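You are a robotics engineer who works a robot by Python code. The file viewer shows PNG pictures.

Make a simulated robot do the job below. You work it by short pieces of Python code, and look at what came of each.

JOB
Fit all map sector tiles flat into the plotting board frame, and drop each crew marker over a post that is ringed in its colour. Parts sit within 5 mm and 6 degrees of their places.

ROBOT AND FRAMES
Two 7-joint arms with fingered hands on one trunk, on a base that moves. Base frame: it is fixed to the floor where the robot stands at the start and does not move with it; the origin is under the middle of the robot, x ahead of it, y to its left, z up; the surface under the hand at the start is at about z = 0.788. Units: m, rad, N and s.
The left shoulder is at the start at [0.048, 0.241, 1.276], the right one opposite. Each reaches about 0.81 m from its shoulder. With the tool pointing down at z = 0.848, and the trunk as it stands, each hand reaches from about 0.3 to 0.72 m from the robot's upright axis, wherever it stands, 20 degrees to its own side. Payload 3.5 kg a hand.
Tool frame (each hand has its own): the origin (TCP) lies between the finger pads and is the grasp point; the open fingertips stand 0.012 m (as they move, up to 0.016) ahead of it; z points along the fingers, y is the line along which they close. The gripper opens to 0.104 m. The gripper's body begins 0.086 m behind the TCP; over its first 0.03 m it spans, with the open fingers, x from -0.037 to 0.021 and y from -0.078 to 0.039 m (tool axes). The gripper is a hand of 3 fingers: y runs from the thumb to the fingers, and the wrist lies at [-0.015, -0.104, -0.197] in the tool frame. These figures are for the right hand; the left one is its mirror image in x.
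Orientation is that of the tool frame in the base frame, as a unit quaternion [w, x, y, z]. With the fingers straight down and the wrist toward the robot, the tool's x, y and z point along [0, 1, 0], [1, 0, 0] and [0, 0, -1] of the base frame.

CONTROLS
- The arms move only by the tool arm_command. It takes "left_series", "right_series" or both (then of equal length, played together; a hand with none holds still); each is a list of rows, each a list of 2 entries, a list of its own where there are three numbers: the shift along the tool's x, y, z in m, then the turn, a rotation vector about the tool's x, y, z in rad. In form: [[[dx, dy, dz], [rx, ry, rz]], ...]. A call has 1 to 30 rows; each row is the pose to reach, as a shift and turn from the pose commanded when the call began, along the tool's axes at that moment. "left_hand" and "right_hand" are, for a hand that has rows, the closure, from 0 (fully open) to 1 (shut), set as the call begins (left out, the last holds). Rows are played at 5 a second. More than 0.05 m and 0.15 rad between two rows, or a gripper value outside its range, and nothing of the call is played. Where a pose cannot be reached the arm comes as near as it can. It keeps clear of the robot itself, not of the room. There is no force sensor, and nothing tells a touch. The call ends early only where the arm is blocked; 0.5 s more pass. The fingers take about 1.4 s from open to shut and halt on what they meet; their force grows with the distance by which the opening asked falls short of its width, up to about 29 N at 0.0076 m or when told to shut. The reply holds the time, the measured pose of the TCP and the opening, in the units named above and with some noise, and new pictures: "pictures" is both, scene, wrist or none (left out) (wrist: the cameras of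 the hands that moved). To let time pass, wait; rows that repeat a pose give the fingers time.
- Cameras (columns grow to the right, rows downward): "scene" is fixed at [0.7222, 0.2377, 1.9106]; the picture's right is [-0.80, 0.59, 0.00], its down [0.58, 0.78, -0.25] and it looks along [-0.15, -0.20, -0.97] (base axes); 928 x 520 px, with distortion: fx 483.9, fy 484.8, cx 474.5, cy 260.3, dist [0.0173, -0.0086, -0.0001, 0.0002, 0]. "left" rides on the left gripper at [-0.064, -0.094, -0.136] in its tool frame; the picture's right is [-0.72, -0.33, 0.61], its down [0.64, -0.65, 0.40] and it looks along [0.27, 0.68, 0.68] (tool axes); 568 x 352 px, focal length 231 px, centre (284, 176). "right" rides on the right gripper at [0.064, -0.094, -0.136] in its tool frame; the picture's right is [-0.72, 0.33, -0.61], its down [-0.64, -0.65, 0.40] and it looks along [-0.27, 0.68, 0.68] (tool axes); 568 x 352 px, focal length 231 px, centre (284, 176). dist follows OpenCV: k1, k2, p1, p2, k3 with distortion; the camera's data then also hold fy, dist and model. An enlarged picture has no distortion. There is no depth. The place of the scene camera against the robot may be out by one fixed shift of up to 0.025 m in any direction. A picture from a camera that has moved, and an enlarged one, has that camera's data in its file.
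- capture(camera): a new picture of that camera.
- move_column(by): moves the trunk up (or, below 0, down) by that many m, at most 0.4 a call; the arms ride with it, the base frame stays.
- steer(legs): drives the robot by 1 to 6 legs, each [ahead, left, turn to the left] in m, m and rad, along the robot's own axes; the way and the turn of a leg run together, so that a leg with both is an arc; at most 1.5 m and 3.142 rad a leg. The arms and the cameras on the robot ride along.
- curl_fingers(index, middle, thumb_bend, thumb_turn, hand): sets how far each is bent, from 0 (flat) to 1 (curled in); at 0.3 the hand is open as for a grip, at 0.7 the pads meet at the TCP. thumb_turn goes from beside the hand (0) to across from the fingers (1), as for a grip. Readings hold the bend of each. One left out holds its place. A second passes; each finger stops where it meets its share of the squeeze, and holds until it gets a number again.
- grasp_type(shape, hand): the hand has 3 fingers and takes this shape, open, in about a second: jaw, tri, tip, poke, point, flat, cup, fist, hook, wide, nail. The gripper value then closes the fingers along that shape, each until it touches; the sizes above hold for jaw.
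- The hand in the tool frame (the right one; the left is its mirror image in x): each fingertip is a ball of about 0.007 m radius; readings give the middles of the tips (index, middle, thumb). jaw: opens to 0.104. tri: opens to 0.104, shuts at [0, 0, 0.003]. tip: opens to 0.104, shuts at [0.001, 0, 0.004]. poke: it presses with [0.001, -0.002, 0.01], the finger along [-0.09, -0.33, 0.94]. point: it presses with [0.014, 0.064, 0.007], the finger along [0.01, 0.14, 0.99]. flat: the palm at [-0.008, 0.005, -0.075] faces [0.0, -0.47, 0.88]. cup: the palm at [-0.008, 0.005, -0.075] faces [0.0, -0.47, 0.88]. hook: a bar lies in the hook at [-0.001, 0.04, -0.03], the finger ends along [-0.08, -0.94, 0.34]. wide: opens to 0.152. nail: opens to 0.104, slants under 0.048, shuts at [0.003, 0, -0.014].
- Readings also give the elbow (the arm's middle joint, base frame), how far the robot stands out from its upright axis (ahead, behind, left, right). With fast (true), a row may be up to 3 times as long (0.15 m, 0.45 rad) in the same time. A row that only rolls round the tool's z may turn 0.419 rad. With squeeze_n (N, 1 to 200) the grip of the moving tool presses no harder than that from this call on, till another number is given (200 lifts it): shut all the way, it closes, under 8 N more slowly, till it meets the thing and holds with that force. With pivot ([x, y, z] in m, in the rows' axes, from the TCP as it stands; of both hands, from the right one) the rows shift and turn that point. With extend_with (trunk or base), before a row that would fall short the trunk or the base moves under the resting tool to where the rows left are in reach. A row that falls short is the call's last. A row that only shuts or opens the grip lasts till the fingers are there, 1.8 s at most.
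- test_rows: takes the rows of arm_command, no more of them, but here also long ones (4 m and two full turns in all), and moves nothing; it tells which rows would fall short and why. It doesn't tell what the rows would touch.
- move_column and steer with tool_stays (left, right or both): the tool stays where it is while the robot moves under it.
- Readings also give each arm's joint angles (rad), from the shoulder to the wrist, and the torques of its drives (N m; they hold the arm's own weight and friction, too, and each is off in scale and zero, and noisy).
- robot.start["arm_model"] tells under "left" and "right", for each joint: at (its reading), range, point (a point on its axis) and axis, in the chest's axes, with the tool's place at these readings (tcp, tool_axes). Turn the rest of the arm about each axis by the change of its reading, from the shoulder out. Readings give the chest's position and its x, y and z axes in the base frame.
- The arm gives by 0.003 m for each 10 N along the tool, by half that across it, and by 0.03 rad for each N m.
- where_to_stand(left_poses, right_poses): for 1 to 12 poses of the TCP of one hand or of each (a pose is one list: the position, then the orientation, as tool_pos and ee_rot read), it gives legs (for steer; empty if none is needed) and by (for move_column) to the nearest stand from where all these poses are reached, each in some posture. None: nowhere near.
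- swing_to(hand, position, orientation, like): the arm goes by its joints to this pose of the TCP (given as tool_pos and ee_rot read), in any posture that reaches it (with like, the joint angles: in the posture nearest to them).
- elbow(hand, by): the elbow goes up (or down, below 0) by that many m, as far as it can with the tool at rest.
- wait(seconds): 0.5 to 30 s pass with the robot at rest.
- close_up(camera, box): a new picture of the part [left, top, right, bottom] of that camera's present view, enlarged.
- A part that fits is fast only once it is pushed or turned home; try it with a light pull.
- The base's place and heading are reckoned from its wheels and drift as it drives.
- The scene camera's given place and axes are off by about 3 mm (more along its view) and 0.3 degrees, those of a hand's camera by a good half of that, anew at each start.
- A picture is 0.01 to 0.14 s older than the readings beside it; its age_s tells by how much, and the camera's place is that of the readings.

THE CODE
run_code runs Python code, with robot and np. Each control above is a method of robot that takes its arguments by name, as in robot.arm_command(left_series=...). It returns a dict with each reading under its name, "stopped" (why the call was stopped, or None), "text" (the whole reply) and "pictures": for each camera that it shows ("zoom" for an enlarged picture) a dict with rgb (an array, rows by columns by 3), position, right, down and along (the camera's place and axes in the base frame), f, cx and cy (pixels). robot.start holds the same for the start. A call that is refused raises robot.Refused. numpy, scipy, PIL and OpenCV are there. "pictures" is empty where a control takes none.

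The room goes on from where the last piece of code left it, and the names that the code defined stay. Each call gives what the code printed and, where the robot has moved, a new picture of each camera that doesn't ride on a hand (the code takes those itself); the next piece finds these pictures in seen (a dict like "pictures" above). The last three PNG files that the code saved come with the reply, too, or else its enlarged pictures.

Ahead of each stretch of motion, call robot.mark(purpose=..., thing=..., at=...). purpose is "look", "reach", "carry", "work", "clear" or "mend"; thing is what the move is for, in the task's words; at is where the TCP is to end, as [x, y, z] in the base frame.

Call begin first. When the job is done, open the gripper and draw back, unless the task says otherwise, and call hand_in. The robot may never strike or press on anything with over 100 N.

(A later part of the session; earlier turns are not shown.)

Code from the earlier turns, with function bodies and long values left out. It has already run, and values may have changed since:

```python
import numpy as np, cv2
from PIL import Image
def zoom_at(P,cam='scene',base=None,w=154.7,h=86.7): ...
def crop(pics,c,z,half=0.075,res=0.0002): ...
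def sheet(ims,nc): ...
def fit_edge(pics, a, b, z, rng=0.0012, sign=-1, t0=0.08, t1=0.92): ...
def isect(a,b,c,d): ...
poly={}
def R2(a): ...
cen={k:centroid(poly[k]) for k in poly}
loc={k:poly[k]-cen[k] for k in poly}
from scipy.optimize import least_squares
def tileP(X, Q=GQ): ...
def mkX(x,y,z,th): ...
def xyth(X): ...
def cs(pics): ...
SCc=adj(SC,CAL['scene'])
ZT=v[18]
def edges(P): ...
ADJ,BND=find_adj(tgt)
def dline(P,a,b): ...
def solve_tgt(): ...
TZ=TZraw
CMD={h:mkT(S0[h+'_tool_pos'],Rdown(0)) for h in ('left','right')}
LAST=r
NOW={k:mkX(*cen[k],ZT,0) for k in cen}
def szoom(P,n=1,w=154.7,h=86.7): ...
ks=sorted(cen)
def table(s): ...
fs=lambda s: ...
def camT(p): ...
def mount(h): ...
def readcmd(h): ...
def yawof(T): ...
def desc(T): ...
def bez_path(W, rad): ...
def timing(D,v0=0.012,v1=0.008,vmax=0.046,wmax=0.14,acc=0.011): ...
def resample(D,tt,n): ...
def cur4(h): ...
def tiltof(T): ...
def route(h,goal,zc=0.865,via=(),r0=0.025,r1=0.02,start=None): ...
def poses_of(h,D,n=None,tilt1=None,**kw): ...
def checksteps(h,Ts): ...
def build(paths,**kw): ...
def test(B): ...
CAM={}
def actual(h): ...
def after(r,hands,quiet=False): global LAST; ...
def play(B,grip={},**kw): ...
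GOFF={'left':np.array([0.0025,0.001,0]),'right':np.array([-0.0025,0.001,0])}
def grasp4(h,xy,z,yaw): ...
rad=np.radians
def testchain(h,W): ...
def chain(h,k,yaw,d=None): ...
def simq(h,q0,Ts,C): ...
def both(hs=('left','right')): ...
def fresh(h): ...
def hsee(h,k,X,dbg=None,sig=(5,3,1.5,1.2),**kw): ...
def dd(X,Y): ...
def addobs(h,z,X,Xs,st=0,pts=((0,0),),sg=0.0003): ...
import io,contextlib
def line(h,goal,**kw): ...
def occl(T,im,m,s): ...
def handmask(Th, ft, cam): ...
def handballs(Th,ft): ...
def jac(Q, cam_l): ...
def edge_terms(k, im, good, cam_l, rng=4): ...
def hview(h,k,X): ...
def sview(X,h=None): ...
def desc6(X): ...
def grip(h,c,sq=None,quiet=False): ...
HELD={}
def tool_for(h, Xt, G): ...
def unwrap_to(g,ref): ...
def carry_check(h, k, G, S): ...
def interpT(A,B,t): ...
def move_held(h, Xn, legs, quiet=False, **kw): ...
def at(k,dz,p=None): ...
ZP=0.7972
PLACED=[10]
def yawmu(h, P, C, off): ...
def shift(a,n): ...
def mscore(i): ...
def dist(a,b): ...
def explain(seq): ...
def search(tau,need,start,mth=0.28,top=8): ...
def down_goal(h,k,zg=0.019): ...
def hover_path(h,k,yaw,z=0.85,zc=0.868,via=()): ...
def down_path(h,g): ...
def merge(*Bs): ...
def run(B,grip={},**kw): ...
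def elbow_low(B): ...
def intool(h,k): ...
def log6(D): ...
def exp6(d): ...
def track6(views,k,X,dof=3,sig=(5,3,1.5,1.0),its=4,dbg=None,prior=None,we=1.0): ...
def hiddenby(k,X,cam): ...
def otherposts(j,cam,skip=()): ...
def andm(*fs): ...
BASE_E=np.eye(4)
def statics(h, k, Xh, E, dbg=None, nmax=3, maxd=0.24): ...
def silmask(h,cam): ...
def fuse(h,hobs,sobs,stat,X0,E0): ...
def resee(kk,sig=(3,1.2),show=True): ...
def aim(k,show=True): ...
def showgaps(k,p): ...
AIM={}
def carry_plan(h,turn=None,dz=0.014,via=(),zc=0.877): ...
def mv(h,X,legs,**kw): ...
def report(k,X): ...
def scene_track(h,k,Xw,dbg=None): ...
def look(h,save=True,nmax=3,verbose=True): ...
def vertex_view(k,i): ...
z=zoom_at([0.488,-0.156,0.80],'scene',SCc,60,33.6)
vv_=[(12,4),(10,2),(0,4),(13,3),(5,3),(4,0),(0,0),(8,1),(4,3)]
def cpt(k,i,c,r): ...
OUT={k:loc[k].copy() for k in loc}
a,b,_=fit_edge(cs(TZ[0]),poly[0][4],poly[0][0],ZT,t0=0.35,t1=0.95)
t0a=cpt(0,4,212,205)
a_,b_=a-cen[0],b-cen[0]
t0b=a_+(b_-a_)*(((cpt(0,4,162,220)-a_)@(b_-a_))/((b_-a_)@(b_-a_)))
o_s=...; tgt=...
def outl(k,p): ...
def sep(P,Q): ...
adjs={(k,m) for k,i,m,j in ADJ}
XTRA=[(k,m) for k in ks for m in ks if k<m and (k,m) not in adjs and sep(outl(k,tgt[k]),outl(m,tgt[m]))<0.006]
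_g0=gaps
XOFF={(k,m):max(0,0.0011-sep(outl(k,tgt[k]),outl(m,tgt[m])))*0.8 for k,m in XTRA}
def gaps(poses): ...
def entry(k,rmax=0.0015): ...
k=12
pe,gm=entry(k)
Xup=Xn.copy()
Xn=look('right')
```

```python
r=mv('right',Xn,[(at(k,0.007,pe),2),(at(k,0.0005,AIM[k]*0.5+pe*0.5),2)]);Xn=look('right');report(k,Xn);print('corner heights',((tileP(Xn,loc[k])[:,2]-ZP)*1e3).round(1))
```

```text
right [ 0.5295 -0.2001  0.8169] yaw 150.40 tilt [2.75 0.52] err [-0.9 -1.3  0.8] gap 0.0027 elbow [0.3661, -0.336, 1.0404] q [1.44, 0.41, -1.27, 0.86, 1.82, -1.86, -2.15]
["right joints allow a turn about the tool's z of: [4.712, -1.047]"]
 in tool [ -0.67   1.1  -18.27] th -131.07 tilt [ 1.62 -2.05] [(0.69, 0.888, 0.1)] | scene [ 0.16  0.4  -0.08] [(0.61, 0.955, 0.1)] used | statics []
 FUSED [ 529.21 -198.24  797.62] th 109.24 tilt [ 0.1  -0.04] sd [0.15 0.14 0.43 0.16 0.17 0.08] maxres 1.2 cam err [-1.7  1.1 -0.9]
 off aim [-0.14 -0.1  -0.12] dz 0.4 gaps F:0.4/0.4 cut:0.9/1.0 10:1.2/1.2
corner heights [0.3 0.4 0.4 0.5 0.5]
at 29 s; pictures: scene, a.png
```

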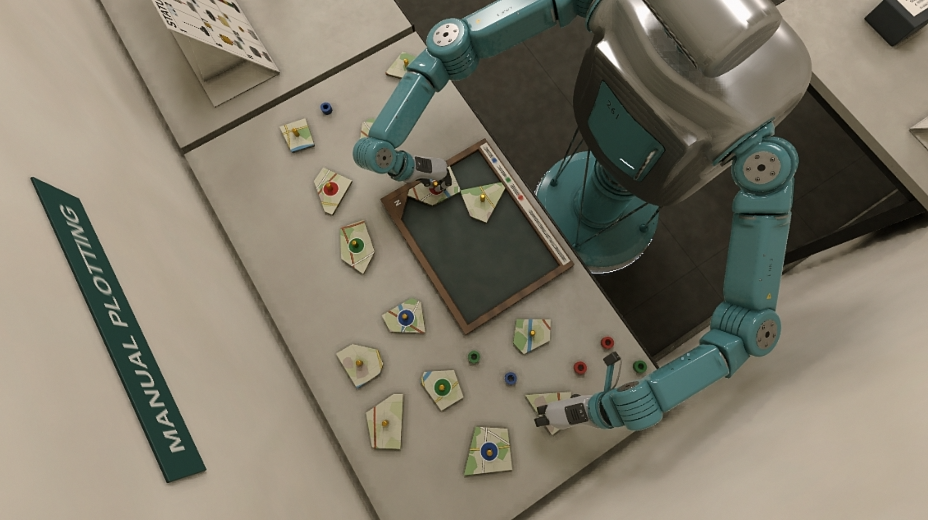

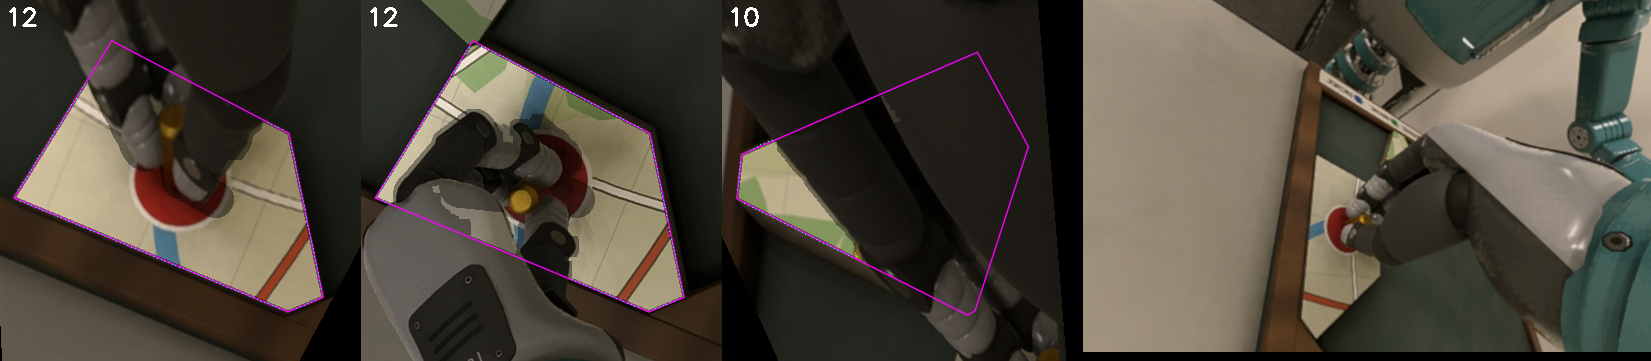

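```python
def release(h,X,c=0.68):
    k,G=HELD[h];robot.mark(purpose='clear',thing='map sector tile',at=CMD[h][:3,3].round(4).tolist())
    grip(h,c,quiet=True);NOW[k]=mkX(X[0,3],X[1,3],ZP,xyth(X)[2]);PLACED.append(k);del HELD[h]
def reach(down=None,other=None,thing='map sector tile',grip={}):
    Bs=[]
    if down: h,g=down;Bs.append(build({h:down_path(h,g)},v0=0.008,v1=0.005,acc=0.005))
    if other: Bs.append(build(other,v0=0.008))
    B=merge(*Bs);elbow_low(B);hh=down[0] if down else next(iter(other))
    ok,msg=test(B)
    if not ok: raise RuntimeError(msg)
    robot.mark(purpose='reach',thing=thing,at=B[hh][1][:3].round(4).tolist());return play(B,grip)
def take(h,k):
    X=intool(h,k);q=(np.linalg.inv(actual(h))@X)[:3,3]-GOFF[h]
    if abs(q[0])>0.003 or abs(q[1])>0.004 or not 0.0165<q[2]<0.022: raise RuntimeError('off centre')
    r=grip(h,1.0,8,quiet=True);print(' gap',r[h+'_finger_gap'],r[h+'_fingertips']);HELD[h]=(k,np.linalg.inv(actual(h))@X);return look(h,nmax=0)
def carry(h,**kw):
    B,g=carry_plan(h,**kw);ok,msg=test(B)
    if not ok: raise RuntimeError(msg)
    robot.mark(purpose='carry',thing='map sector tile',at=g[:3].round(4).tolist())
    play(B);X=look(h);report(HELD[h][0],X);heights(HELD[h][0],X);return X
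def heights(k,X): print(' corner heights',((tileP(X,loc[k])[:,2]-ZP)*1e3).round(1))
release('right',Xn);resee([8,13])
g=down_goal('left',8)
r=reach(('left',g),{'right':hover_path('right',13,55)})
resee([10,12]);Xn=take('left',8)
```

```text
["right joints allow a turn about the tool's z of: [4.712, -1.047]"]
 tile 8 moved [ 0.06 -0.03 -0.05]  [(0.58, 0.026, 0.05)] IGNORED
 tile 13 moved [-0.01 -0.03 -0.07]  [(0.58, 0.858, 0.06)] 
 hand cam vs scene [ 1.11  1.39 -0.19] [(0.75, 0.967, 0.07)]
 elbow guess left lowest [0.25  0.452 0.979] end [0.25  0.452 0.979] [ 0.91  0.83 -0.52  1.32  1.1  -1.09 -0.22]
 elbow guess right lowest [ 0.367 -0.338  1.046] end [ 0.09  -0.544  1.139] [ 1.04  1.69 -1.2   1.49  2.38 -1.05 -1.47]
left [0.6203 0.3848 0.808 ] yaw -19.96 tilt [ 0.14 -0.18] err [-0.8 -0.1 -0.2] gap 0.034 elbow [0.2498, 0.4558, 0.9802] q [0.91, 0.83, -0.52, 1.33, 1.09, -1.09, -0.22]
right [ 0.3893 -0.5321  0.8507] yaw 55.00 tilt [-0.27  0.  ] err [ 0.2 -1.1  0.7] gap 0.0336 elbow [0.0889, -0.545, 1.1388] q [1.04, 1.7, -1.2, 1.49, 2.38, -1.05, -1.47]
["left joints allow a turn about the tool's z of: [0.873, -2.269]", "right joints allow a turn about the tool's z of: [0.698, -2.094]"]
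 tile 10 moved [ 0.03 -0.08 -0.02] off target [-0.53 -0.21 -0.24] [(0.97, 0.979, 0.09)] 
 tile 12 moved [-0.27 -0.22 -0.17] off target [-0.87 -0.67 -0.11] [(0.97, 0.995, 0.05)] 
 post in tool [ 2.3  0.8 18.5] [-0.31  0.42 -0.09] z 789.5 [(0.57, 0.889, 0.03)]
["left joints allow a turn about the tool's z of: [0.873, -2.269]"]
 gap 0.0041 [[-0.0053, 0.0018, 0.0036], [0.0107, 0.0061, 0.004], [-0.0007, -0.0125, 0.0021]]
 in tool [  3.82   2.88 -17.99] th -69.96 tilt [0.54 0.17] [(0.64, 0.937, 0.03)] | scene [ 0.37 -0.42 -0.01] [(0.39, 0.275, 0.06)] NOT used | statics []
 FUSED [618.99 389.45 789.66] th 0.08 tilt [0.16 0.41] sd [1.63 1.68 1.12 0.3  0.29 0.25] maxres 0.0 cam err [-0.  0. -0.]
at 37 s; pictures: scene, a.png
```

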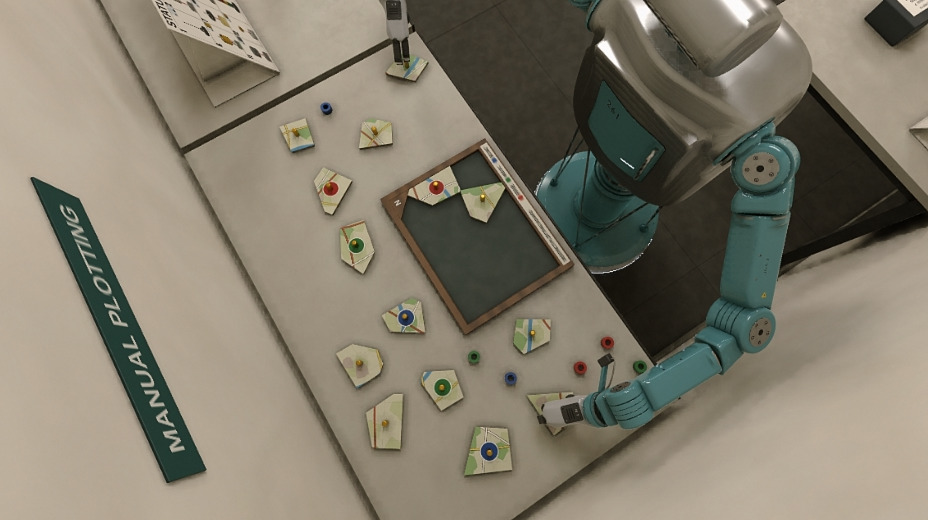

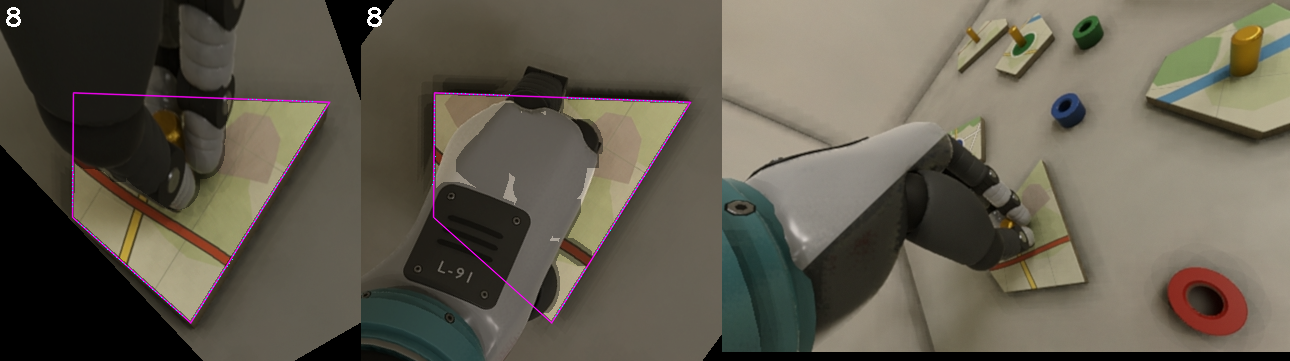

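```python
def handballs(Th,ft):
    ft=np.array(ft);sx=1 if ft[0][0]>ft[1][0] else -1;out=[]
    for t in ft[:2]:
        for a in np.linspace(0,1,5): out.append((t+a*np.array([0,0.018,-0.018]),0.009))
    for a in np.linspace(0,1,5): out.append((ft[2]+a*np.array([0,-0.008,-0.02]),0.0095))
    for a in np.linspace(0,1,9):
        for dx in (-0.011,0.011): out.append((np.array([(-0.006-0.008*a+dx)*sx,0.018-0.078*a,-0.078-0.07*a]),0.021+0.004*a))
    return [(Th[:3,:3]@c+Th[:3,3],r_) for c,r_ in out]
def handmask(Th,ft,cam):
    bl=handballs(Th,ft);Cs=np.array([b[0] for b in bl])-cam;rs=np.array([b[1] for b in bl]);c2=(Cs**2).sum(1)
    def f(P):
        D=(P-cam).reshape(-1,3);Ln=np.linalg.norm(D,axis=-1,keepdims=True);t=(D/Ln)@Cs.T
        return ~((c2-t*t<rs*rs)&(t<Ln+0.002)&(t>0)).any(1).reshape(P.shape[:-1])
    return f
Xn=look('left',nmax=0);Image.open('a.png').save('b.png')
Xn=carry('left')
```

```text
in tool [  3.82   2.88 -17.95] th -69.97 tilt [0.55 0.22] [(0.64, 0.947, 0.03)] | scene [ 0.03 -0.04  0.01] [(0.28, 0.643, 0.05)] used | statics []
 FUSED [619.31 389.08 789.34] th 0.11 tilt [0.07 0.43] sd [0.13 0.12 0.94 0.28 0.27 0.09] maxres 0.4 cam err [ 0.3 -0.3 -0.3]
 aim 8 [-0.43 -0.22 -0.14] least later gap 0.91
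 gaps 10:1.0/1.2 F:0.6/0.3
 goal [ 0.4248 -0.0431  0.8292] yaw -81.5 clear (np.float64(8.0), 'tile 10')
 elbow guess left lowest [0.314 0.3   0.929] end [0.314 0.3   0.929] [ 1.    0.28 -1.01  1.87  1.01 -1.36 -0.19]
left [ 0.4251 -0.0442  0.829 ] yaw -81.70 tilt [ 0.   -0.22] err [ 0.3 -1.1 -0.2] gap 0.0 elbow [0.313, 0.2994, 0.9274] q [0.99, 0.28, -1.0, 1.88, 1.01, -1.36, -0.19]
["left joints allow a turn about the tool's z of: [2.967, -1.571]"]
 in tool [  3.24   2.39 -19.21] th -65.95 tilt [5.32 3.92] [(0.64, 0.951, 0.04)] | scene [-0.01  0.04 -0.05] [(0.42, 0.909, 0.05)] used | statics [(10, (0.22, 0.971, 0.11))]
 FUSED [427.32 -41.24 809.86] th -57.68 tilt [4.62 4.58] sd [0.11 0.12 0.29 0.23 0.2  0.09] maxres 1.8 cam err [-0.5  0.1  0.1]
 off aim [-0.82 -1.51  3.8 ] dz 12.7 gaps 10:-3.8/3.2 F:-3.1/3.5
 corner heights [13.2 19.1 10.6  7.7]
at 41 s; pictures: scene, b.png
```

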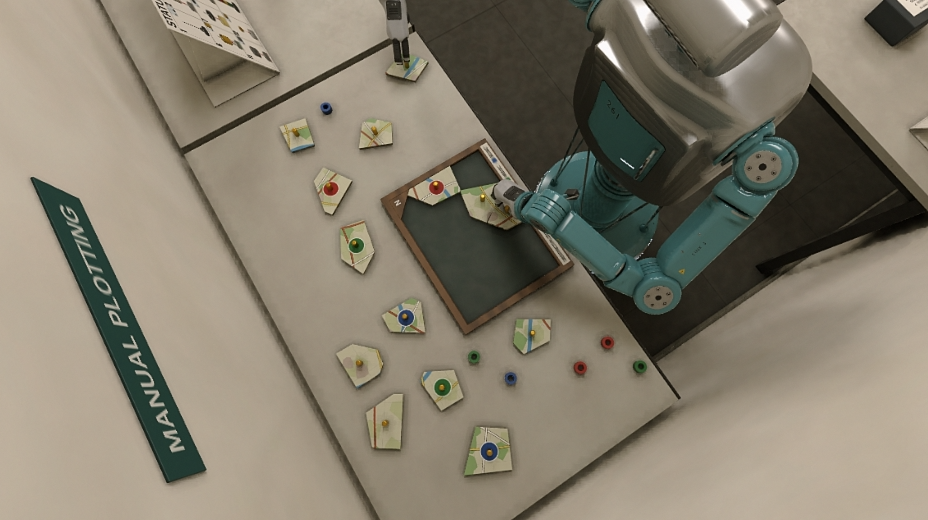

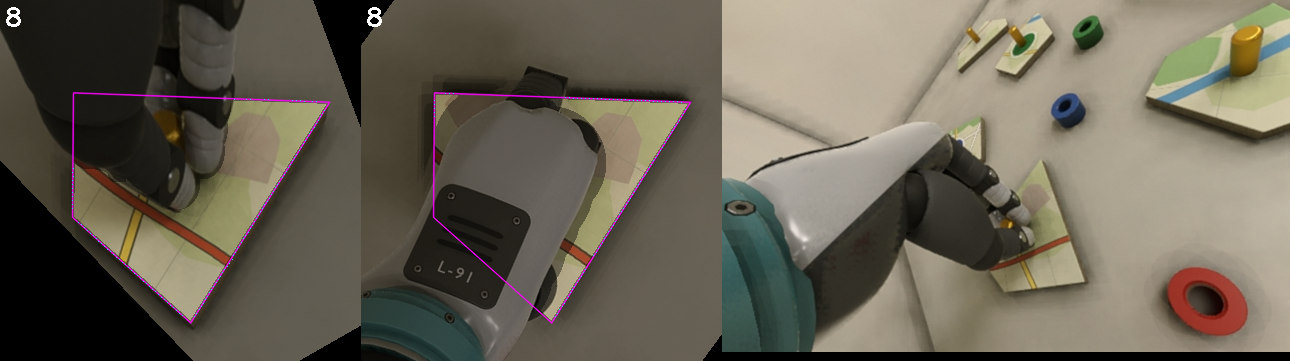

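```python
print(LAST['left_fingertips'],LAST['left_bend'])
k=8;pe,gm=entry(k,0.002)
r=mv('left',Xn,[(at(k,0.012,pe),2),(at(k,0.003,pe),2)]);print(r['left_fingertips']);Xn=look('left');print(dd(Xn,at(k,0,pe)));report(k,Xn);heights(k,Xn)
```

```text
[[-0.0062, -0.0005, 0.0027], [0.012, 0.0088, 0.0055], [-0.0004, -0.011, 0.0023]] [0.71, 0.68, 0.67, 1.0]
 entry [1.2  1.96 0.  ] gaps 10:2.2/2.4 F:1.7/1.4
left [ 0.4245 -0.0384  0.8192] yaw -85.76 tilt [-4.74 -4.22] err [-0.8 -0.6 -0.1] gap 0.0 elbow [0.2969, 0.3206, 0.9182] q [0.93, 0.34, -0.99, 1.92, 1.02, -1.24, -0.32]
["left joints allow a turn about the tool's z of: [2.967, -1.745]"]
[[-0.0062, -0.0005, 0.0027], [0.01, 0.0083, 0.0049], [-0.0004, -0.011, 0.0023]]
 in tool [  3.17   2.45 -19.13] th -65.67 tilt [5.35 4.08] [(0.63, 0.936, 0.05)] | scene [-0.   -0.   -0.03] [(0.47, 0.891, 0.04)] used | statics [(10, (0.27, 0.964, 0.17))]
 FUSED [429.36 -38.32 800.16] th -61.05 tilt [0.33 0.18] sd [0.09 0.11 0.27 0.22 0.2  0.09] maxres 1.9 cam err [ 0.1 -1.4 -0. ]
[ 0.03 -0.55  0.43]
 off aim [1.22 1.41 0.43] dz 3.0 gaps 10:1.3/2.3 F:1.4/1.9
 corner heights [3.1 3.3 2.7 2.7]
at 42 s; pictures: scene
```

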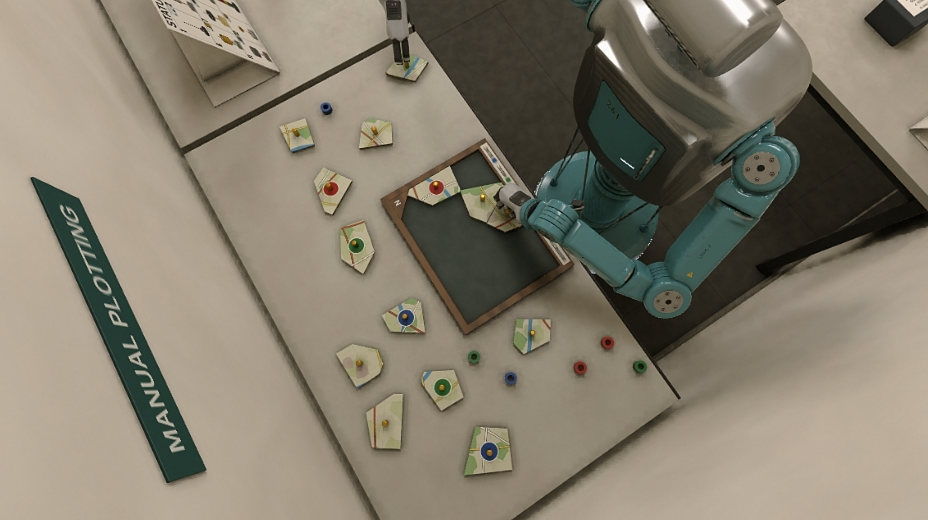

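```python
r=mv('left',Xn,[(at(k,0.0012,AIM[k]),1),(at(k,0.0,AIM[k]),1)]);Xn=look('left');report(k,Xn);heights(k,Xn)
```

```text
left [ 0.423  -0.0402  0.8161] yaw -86.11 tilt [-5.5  -4.36] err [-1.  -1.1 -0.3] gap 0.0 elbow [0.2948, 0.3183, 0.9156] q [0.92, 0.35, -0.99, 1.92, 1.02, -1.23, -0.34]
["left joints allow a turn about the tool's z of: [2.967, -1.92]"]
 in tool [  3.12   2.41 -19.28] th -65.52 tilt [5.44 4.06] [(0.63, 0.937, 0.05)] | scene [-0.13 -0.1  -0.08] [(0.47, 0.904, 0.05)] used | statics [(10, (0.26, 0.961, 0.2))]
 FUSED [427.77 -39.38 797.35] th -61.34 tilt [-0.44 -0.  ] sd [0.09 0.11 0.27 0.2  0.18 0.09] maxres 0.8 cam err [0.1 0.1 0.2]
 off aim [-0.37  0.35  0.13] dz 0.1 gaps 10:1.3/1.8 F:0.1/0.1
 corner heights [-0.1 -0.2  0.6  0.2]
at 43 s; pictures: scene
```

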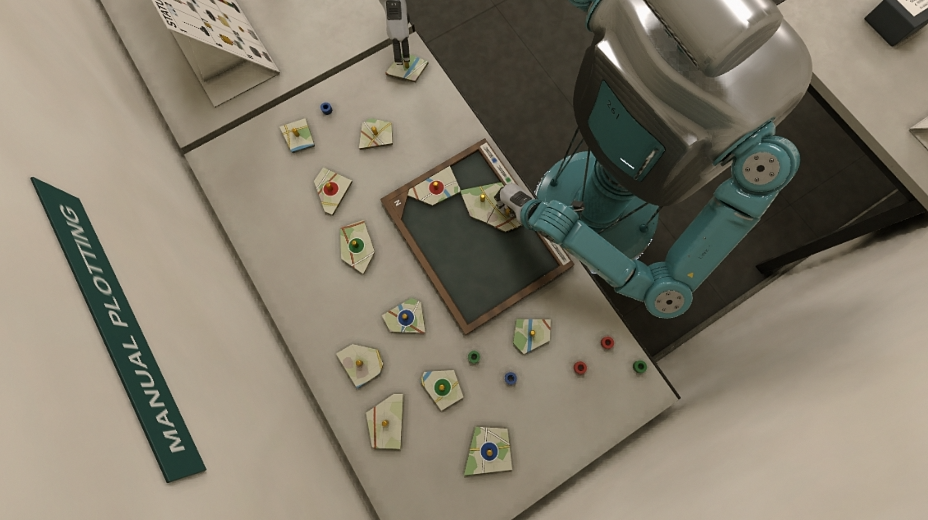

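```python
SQ=6
def take(h,k):
    X=intool(h,k);q=(np.linalg.inv(actual(h))@X)[:3,3]-GOFF[h]
    if abs(q[0])>0.003 or abs(q[1])>0.004 or not 0.0165<q[2]<0.022: raise RuntimeError('off centre')
    t0=LAST['time_s'];r=grip(h,1.0,SQ,quiet=True);print(' gap',r[h+'_finger_gap'],r[h+'_fingertips'],'t',round(r['time_s']-t0,1));HELD[h]=(k,np.linalg.inv(actual(h))@X)
    if r[h+'_finger_gap']>0.009: raise RuntimeError('not shut yet')
    return look(h,nmax=0)
GOFF={'left':np.array([0.002,0.0,0]),'right':np.array([-0.002,0.0,0])}
release('left',Xn,0.72);resee([9])
g=down_goal('right',13)
r=reach(('right',g),{'left':hover_path('left',9,-95)})
resee([10,8]);Xn=take('right',13)
```

```text
["left joints allow a turn about the tool's z of: [2.967, -1.92]"]
 tile 9 moved [-0.   -0.   -0.07]  [(1.0, 0.997, 0.09)] 
 hand cam vs scene [ 0.33 -0.38 -0.12] [(0.72, 0.834, 0.23)]
 elbow guess right lowest [ 0.103 -0.544  1.126] end [ 0.103 -0.544  1.126] [ 1.    1.64 -1.27  1.45  2.42 -0.97 -1.55]
 elbow guess left lowest [0.302 0.318 0.922] end [0.314 0.403 1.   ] [ 1.18  0.63 -0.75  1.26  1.59 -1.6  -1.22]
right [ 0.3899 -0.5305  0.8078] yaw 55.07 tilt [-0.29  0.06] err [-0.1 -1.1 -0.4] gap 0.0336 elbow [0.1029, -0.5436, 1.1267] q [0.99, 1.64, -1.26, 1.44, 2.42, -0.97, -1.55]
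left [0.5545 0.2266 0.8511] yaw -94.96 tilt [0.06 0.04] err [-1.4 -0.8  1.1] gap 0.0293 elbow [0.3146, 0.3994, 0.9987] q [1.17, 0.63, -0.73, 1.26, 1.58, -1.61, -1.22]
["left joints allow a turn about the tool's z of: [1.745, -2.443]", "right joints allow a turn about the tool's z of: [0.698, -2.094]"]
 tile 10 moved [-0.   -0.01 -0.  ] off target [-0.53 -0.22 -0.24] [(0.97, 0.978, 0.09)] 
 tile 8 moved [ 1.91  0.27 -0.75] off target [ 1.12  0.4  -0.76] [(0.96, 0.993, 0.08)] 
 post in tool [-2.  -2.1 17.9] [-1.39 -1.8  -0.06] z 789.9 [(0.61, 0.873, 0.12)]
["right joints allow a turn about the tool's z of: [0.698, -2.094]"]
 gap 0.0021 [[0.0078, 0.0074, 0.0048], [-0.0107, 0.0085, 0.0038], [0.0003, -0.012, 0.0031]] t 1.7
 in tool [ -3.07   2.51 -18.  ] th -145.22 tilt [-0.45 -0.11] [(0.57, 0.909, 0.11)] | scene [0.2  0.42 0.06] [(0.63, 0.94, 0.06)] used | statics []
 FUSED [ 392.06 -532.52  789.31] th -0.09 tilt [ 0.17 -0.03] sd [0.27 0.59 0.86 0.15 0.17 0.11] maxres 1.0 cam err [ 1.4  1.6 -0.6]
at 49 s; pictures: scene, a.png
```

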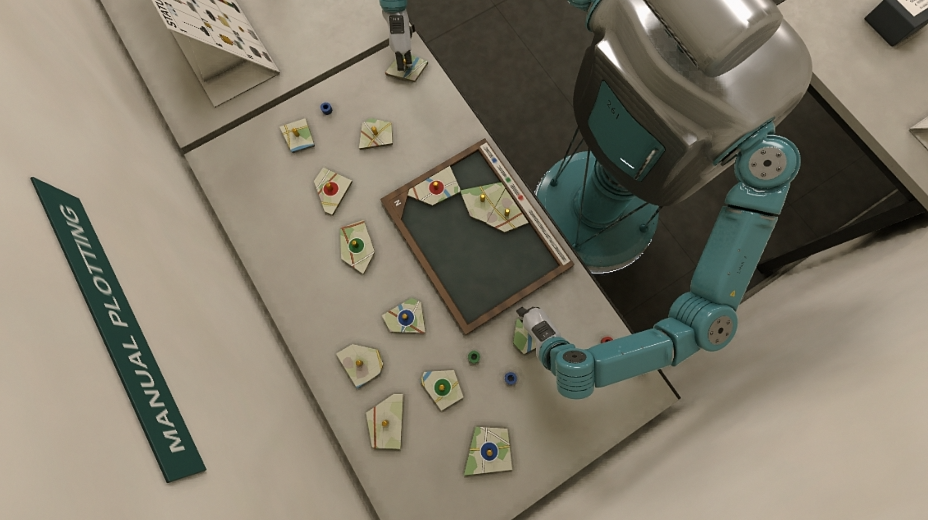

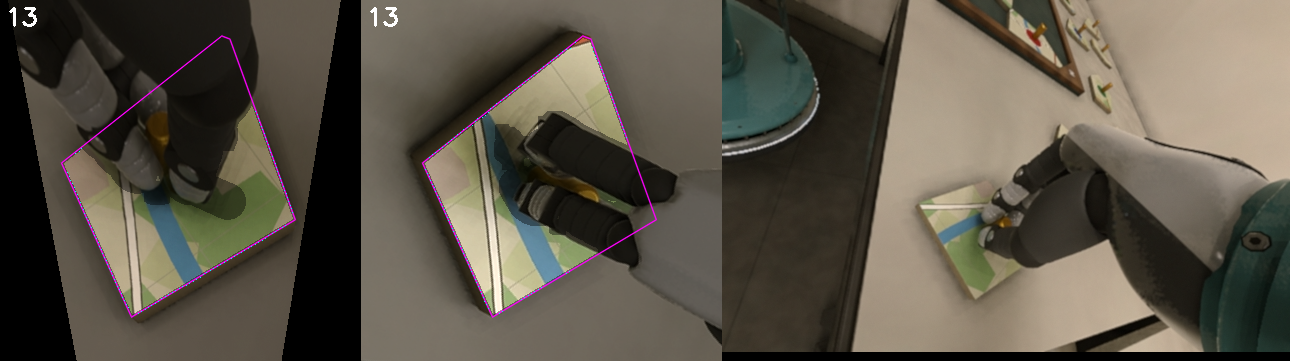

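```python
showgaps(8,xyth(NOW[8]))
Xn=carry('right',dz=0.015);print(LAST['right_fingertips'])
```

```text
gaps 10:1.5/0.6 F:2.6/1.2
 aim 13 [-0.47 -0.44 -0.29] least later gap 0.77
 gaps 10:1.1/1.3 12:1.6/1.2
 goal [ 0.5348 -0.1223  0.8302] yaw 105.7 clear (np.float64(8.0), 'tile 10')
 elbow guess right lowest [ 0.344 -0.372  1.021] end [ 0.344 -0.372  1.021] [ 1.34  0.54 -1.16  1.3   1.77 -1.39 -1.21]
right [ 0.5332 -0.1228  0.8296] yaw 105.63 tilt [0.08 0.15] err [-1.6 -0.5 -0.6] gap 0.0015 elbow [0.3452, -0.3754, 1.0233] q [1.37, 0.55, -1.22, 1.31, 1.81, -1.36, -1.21]
["right joints allow a turn about the tool's z of: [3.84, -1.92]"]
 in tool [ -3.97   2.96 -18.13] th -147.68 tilt [0.96 1.64] [(0.59, 0.915, 0.05)] | scene [ 0.01 -0.14  0.02] [(0.4, 0.945, 0.08)] used | statics [(10, (0.88, 0.947, 0.17)), (12, (0.74, 0.984, 0.07)), (8, (0.87, 0.956, 0.06))]
 FUSED [ 537.64 -122.82  811.76] th 47.99 tilt [-0.45 -1.74] sd [0.08 0.07 0.14 0.16 0.16 0.07] maxres 1.2 cam err [-0.4  1.8  0.3]
 off aim [-0.76  1.08 -2.47] dz 14.6 gaps 10:1.3/-1.5 12:4.6/0.9
 corner heights [13.3 13.2 15.6 15.9 15.8]
[[0.0058, 0.0054, 0.0043], [-0.0107, 0.0085, 0.0038], [0.0001, -0.0113, 0.003]]
at 52 s; pictures: scene
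```

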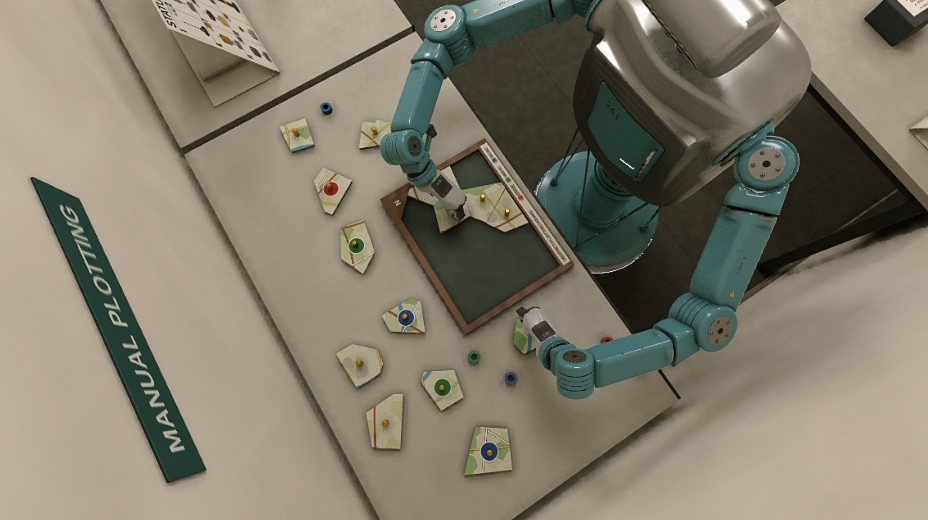

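```python
def aim(k,show=True,wk=0.6):
    free=[j for j in ks if j not in PLACED];fixed={j:xyth(NOW[j]) for j in PLACED}
    def P(x): return {**fixed,**{j:tgt[j]+x[3*i:3*i+3] for i,j in enumerate(free)}}
    def f(x):
        r=[]
        for a,b,g_ in gaps(P(x)):
            if a in fixed and (b in fixed or isinstance(b,str)): continue
            w=0.55 if b=='F' else (wk if k in (a,b) and (a in fixed or b in fixed) else 1)
            r.append(w*np.exp(-g_/0.001))
        return np.r_[r,x*np.tile([60,60,4],len(free))]
    s=least_squares(f,np.zeros(3*len(free)),x_scale=1e-3);Ps=P(s.x)
    if show:
        later=sorted((round(g_*1e3,2),a,b) for a,b,g_ in gaps(Ps) if b!='F' and b!='cut' and not all(c in fixed or c==k for c in (a,b)))
        print(' aim',k,((Ps[k]-tgt[k])*[1e3,1e3,57.3]).round(2),'least later gaps',[(float(a),b,c) for a,b,c in later[:3]]);showgaps(k,Ps[k])
    return Ps[k]
def insert(h,X,rmax=0.002,slide=True):
    k=HELD[h][0];pe,gm=entry(k,rmax);top=max(0.0105,min(X[2,3]-ZP-0.002,0.012))
    mv(h,X,[(at(k,top,pe),2),(at(k,0.003,pe),2)]);X=look(h);print(' off entry',dd(X,at(k,0,pe)));report(k,X);heights(k,X)
    hh=tileP(X,loc[k])[:,2]-ZP
    if hh.max()>0.006 or hh.max()-hh.min()>0.003: print('NOT IN');return X
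    if slide:
        mv(h,X,[(at(k,0.0012,AIM[k]),1),(at(k,0.0,AIM[k]),1)]);X=look(h);report(k,X);heights(k,X)
    return X
AIM[13]=aim(13);Xn=insert('right',Xn);print(LAST['right_fingertips'])
```

```text
aim 13 [-0.87 -0.71 -0.28] least later gaps [(0.77, 0, 4), (0.78, 8, 9), (0.79, 3, 8)]
 gaps 10:0.8/1.0 12:1.3/0.9
 entry [1.88 1.12 0.  ] gaps 10:2.3/2.5 12:2.7/2.3
right [ 0.5376 -0.1239  0.8178] yaw 107.92 tilt [0.23 1.52] err [ 0.1 -1.2 -0.9] gap 0.0025 elbow [0.3487, -0.3619, 1.0234] q [1.37, 0.51, -1.22, 1.21, 1.83, -1.4, -1.29]
["right joints allow a turn about the tool's z of: [4.014, -1.571]"]
 in tool [ -3.29   2.78 -18.09] th -150.14 tilt [3.57 0.16] [(0.58, 0.939, 0.04)] | scene [-0.05  0.1  -0.04] [(0.37, 0.909, 0.04)] used | statics [(10, (0.92, 0.951, 0.15)), (12, (0.76, 0.982, 0.08)), (8, (0.86, 0.957, 0.07))]
 FUSED [ 539.66 -123.42  799.4 ] th 47.78 tilt [-3.13  0.2 ] sd [0.08 0.08 0.15 0.16 0.18 0.07] maxres 1.4 cam err [-1.6  2.  -0.1]
 off entry [-0.2  -0.38 -2.69]
 off aim [ 1.68  0.75 -2.69] dz 2.2 gaps 10:3.5/0.5 12:4.4/0.5
 corner heights [0.3 3.9 4.4 0.5 0.3]
NOT IN
[[0.0069, 0.0051, 0.0042], [-0.0107, 0.0085, 0.0038], [0.0011, -0.0104, 0.0017]]
at 53 s; pictures: scene
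```

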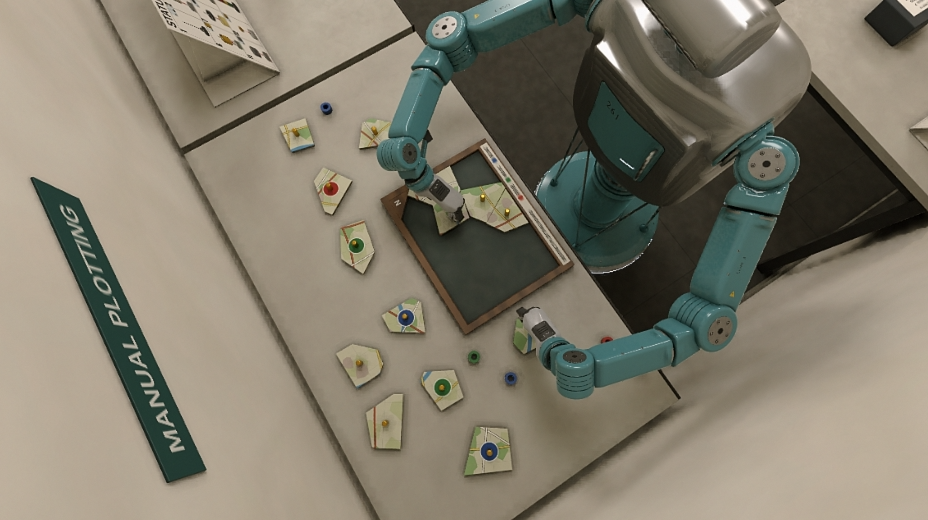

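```python
k=13;mid=AIM[k]+np.array([0.0006,0.0004,0])
mv('right',Xn,[(at(k,0.0015,mid),2),(at(k,0.0,AIM[k]),1)]);print(LAST['right_fingertips']);Xn=look('right');report(k,Xn);heights(k,Xn)
```

```text
right [ 0.5351 -0.1228  0.8149] yaw 110.82 tilt [3.33 1.62] err [-0.7  1.9 -1.7] gap 0.002 elbow [0.3442, -0.365, 1.0165] q [1.34, 0.51, -1.19, 1.18, 1.86, -1.42, -1.39]
["right joints allow a turn about the tool's z of: [4.014, -1.571]"]
[[0.0069, 0.0051, 0.0042], [-0.0122, 0.0082, 0.0039], [0.001, -0.0115, 0.0038]]
 in tool [ -3.62   2.83 -18.25] th -151.46 tilt [3.64 0.27] [(0.58, 0.937, 0.04)] | scene [-0.14 -0.29  0.01] [(0.42, 0.671, 0.05)] used | statics [(10, (0.92, 0.952, 0.21)), (12, (0.76, 0.98, 0.09)), (8, (0.85, 0.948, 0.07))]
 FUSED [ 538.02 -124.01  797.37] th 49.40 tilt [-0.   -0.02] sd [0.08 0.07 0.14 0.17 0.2  0.08] maxres 1.5 cam err [-1.3 -0.9  0.9]
 off aim [ 0.04  0.16 -1.07] dz 0.2 gaps 10:1.3/0.2 12:2.3/0.5
 corner heights [0.2 0.2 0.2 0.2 0.2]
at 54 s; pictures: scene
```

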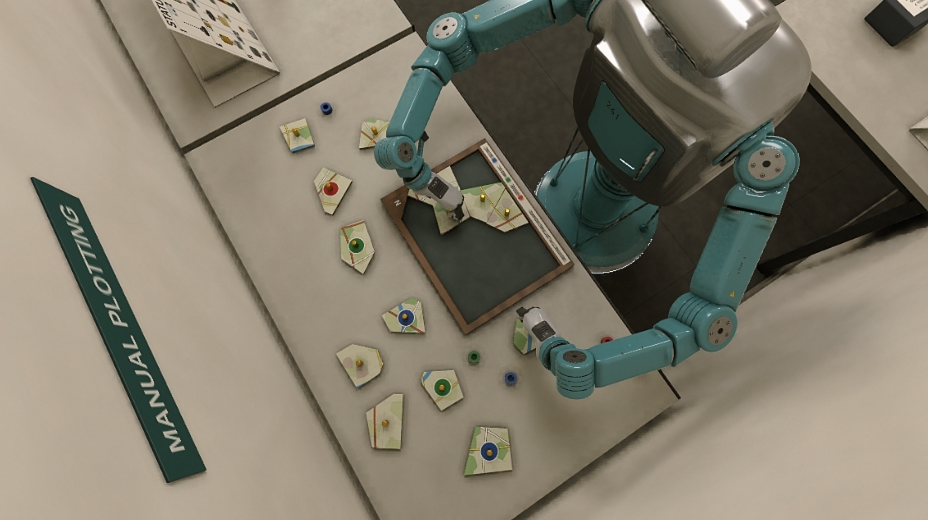

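```python
pa=AIM[k]+np.array([0,0,rad(0.3)])
mv('right',Xn,[(at(k,0.0,pa),2)],grip={'right':0.968});print(LAST['right_fingertips']);Xn=look('right');report(k,Xn);heights(k,Xn)
```

```text
right [ 0.5359 -0.1245  0.8169] yaw 111.96 tilt [3.33 1.61] err [0.1 0.4 0.5] gap 0.0031 elbow [0.3475, -0.3632, 1.0165] q [1.35, 0.5, -1.19, 1.16, 1.87, -1.44, -1.41]
["right joints allow a turn about the tool's z of: [4.014, -1.571]"]
[[0.0069, 0.0071, 0.0038], [-0.0117, 0.0095, 0.0037], [0.0011, -0.0126, 0.0034]]
 in tool [ -3.67   3.08 -18.49] th -152.56 tilt [3.88 0.12] [(0.58, 0.907, 0.04)] | scene [ 0.14  0.26 -0.01] [(0.41, 0.737, 0.06)] used | statics [(10, (0.92, 0.951, 0.16)), (12, (0.77, 0.98, 0.1)), (8, (0.84, 0.946, 0.07))]
 FUSED [ 538.19 -124.47  797.38] th 49.50 tilt [-0.13 -0.01] sd [0.09 0.07 0.15 0.2  0.23 0.08] maxres 1.2 cam err [-1.9  0.3 -0.7]
 off aim [ 0.21 -0.3  -0.97] dz 0.2 gaps 10:1.5/0.5 12:1.8/0.1
 corner heights [0.1 0.2 0.3 0.1 0.1]
at 55 s; pictures: scene
```

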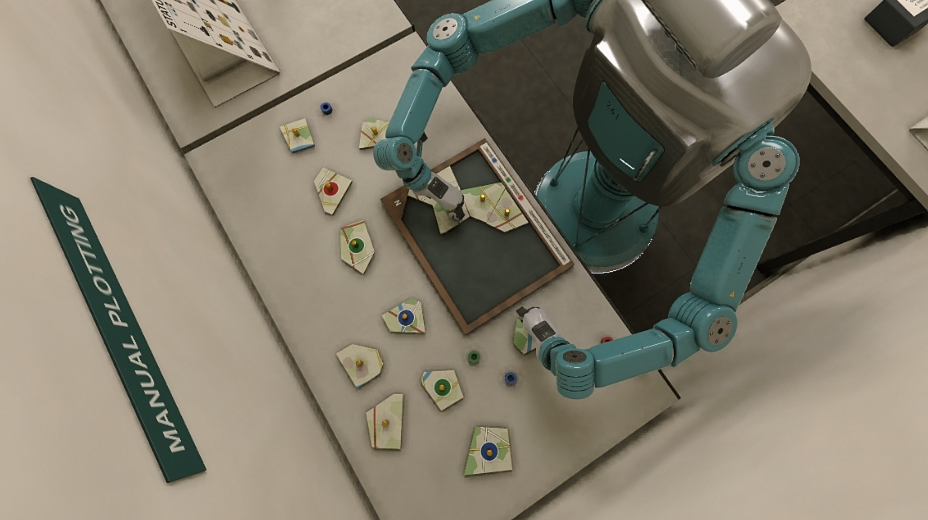

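```python
_n=NOW[13];NOW[13]=mkX(Xn[0,3],Xn[1,3],ZP,xyth(Xn)[2]);PLACED.append(13)
aim(9)
free=[j for j in ks if j not in PLACED]
def plan_all():
    free=[j for j in ks if j not in PLACED];fixed={j:xyth(NOW[j]) for j in PLACED}
    def P(x): return {**fixed,**{j:tgt[j]+x[3*i:3*i+3] for i,j in enumerate(free)}}
    def f(x): return np.r_[[(0.55 if b=='F' else 1)*np.exp(-g_/0.001) for a,b,g_ in gaps(P(x)) if not(a in fixed and (b in fixed or isinstance(b,str)))],x*np.tile([60,60,4],len(free))]
    Ps=P(least_squares(f,np.zeros(3*len(free)),x_scale=1e-3).x);G=gaps(Ps)
    for j in free: print(j,((Ps[j]-tgt[j])*[1e3,1e3,57.3]).round(1),' '.join('%s:%.1f/%.1f'%(G[i][1] if G[i][0]==j else G[i][0],G[i][2]*1e3,G[i+1][2]*1e3) for i in range(0,len(G),2) if j in G[i][:2] and G[i][2]<0.003))
plan_all();PLACED.remove(13);NOW[13]=_n
```

```text
aim 9 [ 0.72  0.01 -0.42] least later gaps [(0.72, 0, 4), (0.79, 3, 8), (0.8, 5, 13)]
 gaps 8:0.5/0.8 10:2.6/2.6
0 [ 0.6 -0.1 -0.2] 6:1.7/1.7 11:1.2/1.2 4:1.5/0.7 5:1.7/1.2 F:0.4/0.1 13:2.9/2.9
1 [ 0.5  0.5 -0. ] 3:1.2/1.6 9:1.6/1.2 11:1.5/1.5 6:1.3/1.4 7:1.6/1.6 F:0.3/0.4
2 [-0.6 -0.2 -0.1] 12:0.9/1.0 10:1.1/1.2 F:0.8/0.6 F:0.3/0.2
3 [ 0.3  0.5 -0.5] 1:1.2/1.6 8:1.1/0.8 9:1.7/1.9 7:1.3/0.9 F:1.4/0.9
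4 [ 0.7 -0.5 -0.7] 0:1.5/0.7 11:2.0/2.1 9:1.2/1.7 10:1.9/2.4 13:1.4/2.1 8:1.1/1.1
5 [-0.2 -0.2 -0.6] 0:1.7/1.2 13:1.6/0.8 12:2.0/1.4 cut:1.5/0.9 F:1.3/0.5
6 [ 0.6  0.4 -0.1] 11:1.1/0.9 0:1.7/1.7 1:1.3/1.4 F:0.4/0.3 F:0.4/0.4
7 [ 0.   0.4 -0.2] 1:1.6/1.6 3:1.3/0.9 F:0.6/0.3 F:1.0/0.7
9 [ 1.   0.1 -0.4] 4:1.2/1.7 1:1.6/1.2 11:1.2/1.0 3:1.7/1.9 8:0.8/1.2 10:3.0/3.0
11 [ 0.9  0.3 -0.2] 6:1.1/0.9 0:1.2/1.2 4:2.0/2.1 1:1.5/1.5 9:1.2/1.0
at 55 s; pictures: none, as the robot has not moved
```

```python
CG=0.968
def take(h,k):
    X=intool(h,k);q=(np.linalg.inv(actual(h))@X)[:3,3]-GOFF[h]
    if abs(q[0])>0.003 or abs(q[1])>0.004 or not 0.0165<q[2]<0.022: raise RuntimeError('off centre')
    t0=LAST['time_s'];r=grip(h,CG,8,quiet=True);print(' gap',r[h+'_finger_gap'],r[h+'_fingertips'],'t',round(r['time_s']-t0,1));HELD[h]=(k,np.linalg.inv(actual(h))@X)
    if r[h+'_finger_gap']>0.009: raise RuntimeError('not shut yet')
    return look(h,nmax=0)
def release(h,X,c=0.72):
    k,G=HELD[h];robot.mark(purpose='clear',thing='map sector tile',at=CMD[h][:3,3].round(4).tolist())
    grip(h,c,quiet=True);X2=look(h,nmax=2,verbose=False);print(' on release',dd(X2,X),end='');report(k,X2);heights(k,X2)
    NOW[k]=mkX(X2[0,3],X2[1,3],ZP,xyth(X2)[2]);PLACED.append(k);del HELD[h]
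    if np.abs(dd(X2,at(k,0,AIM[k]))/[1.8,1.8,2.0]).max()>1 or (tileP(X2,loc[k])[:,2]-ZP).max()>0.002: raise RuntimeError('check the tile')
GOFF={'left':np.array([0.0025,0.0005,0]),'right':np.array([-0.0025,0.0005,0])}
release('right',Xn);resee([11])
g=down_goal('left',9)
r=reach(('left',g),{'right':hover_path('right',11,55)})
resee([13,12,10]);Xn=take('left',9)
```

```text
["right joints allow a turn about the tool's z of: [4.014, -1.571]"]
 on release [ 0.21  0.11 -0.03] off aim [ 0.42 -0.2  -1.  ] dz 0.2 gaps 10:1.7/0.7 12:2.0/0.2
 corner heights [0.1 0.1 0.3 0.4 0.4]
 tile 11 moved [-0.02 -0.03 -0.07]  [(0.75, 0.999, 0.06)] 
 hand cam vs scene [-0.75 -0.16 -0.09] [(0.78, 0.951, 0.13)]
 elbow guess left lowest [0.309 0.398 0.982] end [0.309 0.398 0.982] [ 1.12  0.61 -0.74  1.21  1.56 -1.55 -1.29]
 elbow guess right lowest [ 0.351 -0.363  1.024] end [ 0.239 -0.497  1.059] [ 1.28  1.1  -1.06  1.21  1.89 -1.17 -1.02]
left [0.5558 0.2287 0.8077] yaw -94.93 tilt [0.12 0.05] err [-0.2 -0.1 -0.5] gap 0.0293 elbow [0.3128, 0.3955, 0.9827] q [1.11, 0.61, -0.74, 1.21, 1.55, -1.55, -1.29]
right [ 0.5658 -0.4169  0.8505] yaw 54.81 tilt [-0.04 -0.1 ] err [-0.2 -1.2  0.5] gap 0.0308 elbow [0.2387, -0.4982, 1.0637] q [1.3, 1.11, -1.09, 1.21, 1.9, -1.16, -1.02]
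["left joints allow a turn about the tool's z of: [1.745, -2.618]", "right joints allow a turn about the tool's z of: [3.665, -0.698]"]
 tile 13 moved [-0.01 -0.03 -0.01] off target [-0.47 -0.94 -1.3 ] [(0.98, 0.989, 0.07)] 
 tile 12 moved [-0. -0. -0.] off target [-0.87 -0.67 -0.11] [(0.97, 0.995, 0.06)] 
 tile 10 moved [-0.07  0.02 -0.07] off target [-0.61 -0.19 -0.31] [(0.97, 0.977, 0.1)] 
 post in tool [ 2.5  0.4 19.2] [0.41 0.94 0.02] z 788.5 [(0.49, 0.904, 0.07)]
["left joints allow a turn about the tool's z of: [1.745, -2.618]"]
 gap 0.0083 [[-0.0058, 0.007, 0.0031], [0.0105, 0.0097, 0.0033], [-0.0003, -0.0095, 0.0021]] t 1.6
 in tool [  3.38  -1.06 -18.99] th 6.92 tilt [-0.12  0.06] [(0.58, 0.926, 0.06)] | scene [ 0.02 -0.02 -0.  ] [(0.23, 0.963, 0.04)] used | statics []
 FUSED [558.5  226.27 788.54] th 1.98 tilt [-0.07  0.16] sd [0.15 0.1  0.93 0.33 0.32 0.1 ] maxres 0.5 cam err [-0.4 -0.8 -0.2]
at 61 s; pictures: scene, a.png
```

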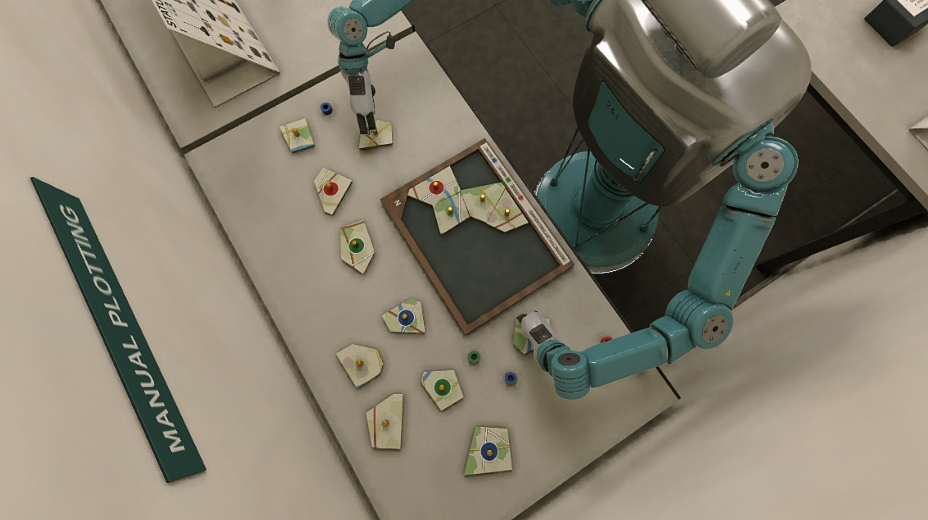

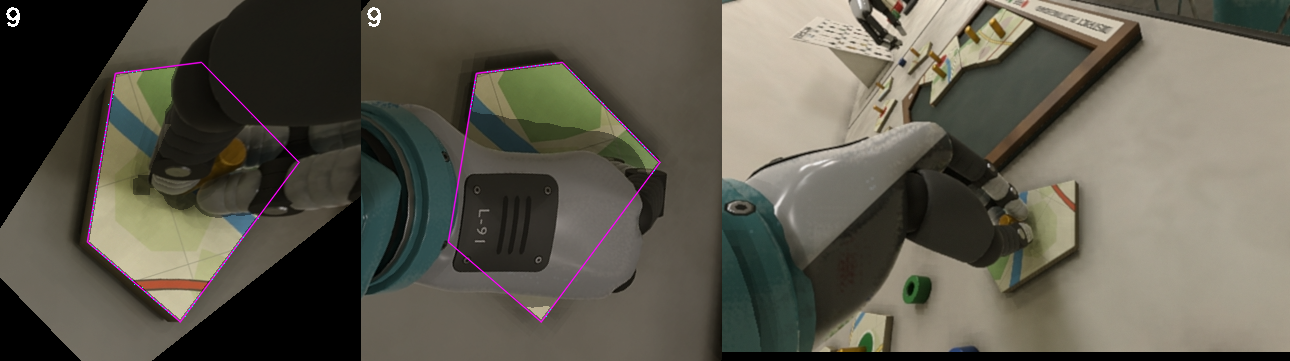

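```python
Xn=carry('left',dz=0.015);print(LAST['left_fingertips'])
```

```text
aim 9 [ 0.7   0.04 -0.43] least later gaps [(0.7, 5, 13), (0.72, 0, 4), (0.79, 3, 8)]
 gaps 8:0.5/0.8 10:2.6/2.6
 goal [0.5021 0.0019 0.8312] yaw -28.4 clear (np.float64(8.0), 'tile 8')
 elbow guess left lowest [0.317 0.307 0.931] end [0.317 0.307 0.931] [ 1.02  0.3  -1.03  1.91  0.49 -1.5   0.69]
left [0.5014 0.0011 0.8313] yaw -28.71 tilt [-0.17  0.09] err [-0.7 -0.8  0.1] gap 0.0065 elbow [0.3136, 0.3078, 0.927] q [1.0, 0.3, -1.02, 1.92, 0.49, -1.5, 0.68]
["left joints allow a turn about the tool's z of: [2.618, -0.873]"]
 in tool [  3.43  -0.71 -19.04] th 11.82 tilt [-0.08 -0.53] [(0.62, 0.911, 0.05)] | scene [ 0.   -0.01  0.01] [(0.43, 0.8, 0.09)] used | statics [(8, (0.96, 0.975, 0.05)), (10, (0.94, 0.973, 0.09)), (13, (0.92, 0.976, 0.06))]
 FUSED [503.71   3.72 812.4 ] th 73.27 tilt [ 0.35 -0.41] sd [0.07 0.09 0.18 0.25 0.23 0.11] maxres 1.0 cam err [-0.1 -0.2  0.3]
 off aim [-0.91 -0.66  4.71] dz 15.2 gaps 8:-1.5/2.9 10:4.4/4.4
 corner heights [14.8 14.7 15.5 15.6 15.4]
[[-0.0065, 0.0062, 0.0023], [0.0106, 0.0105, 0.0027], [-0.0005, -0.009, 0.0021]]
at 64 s; pictures: scene
```

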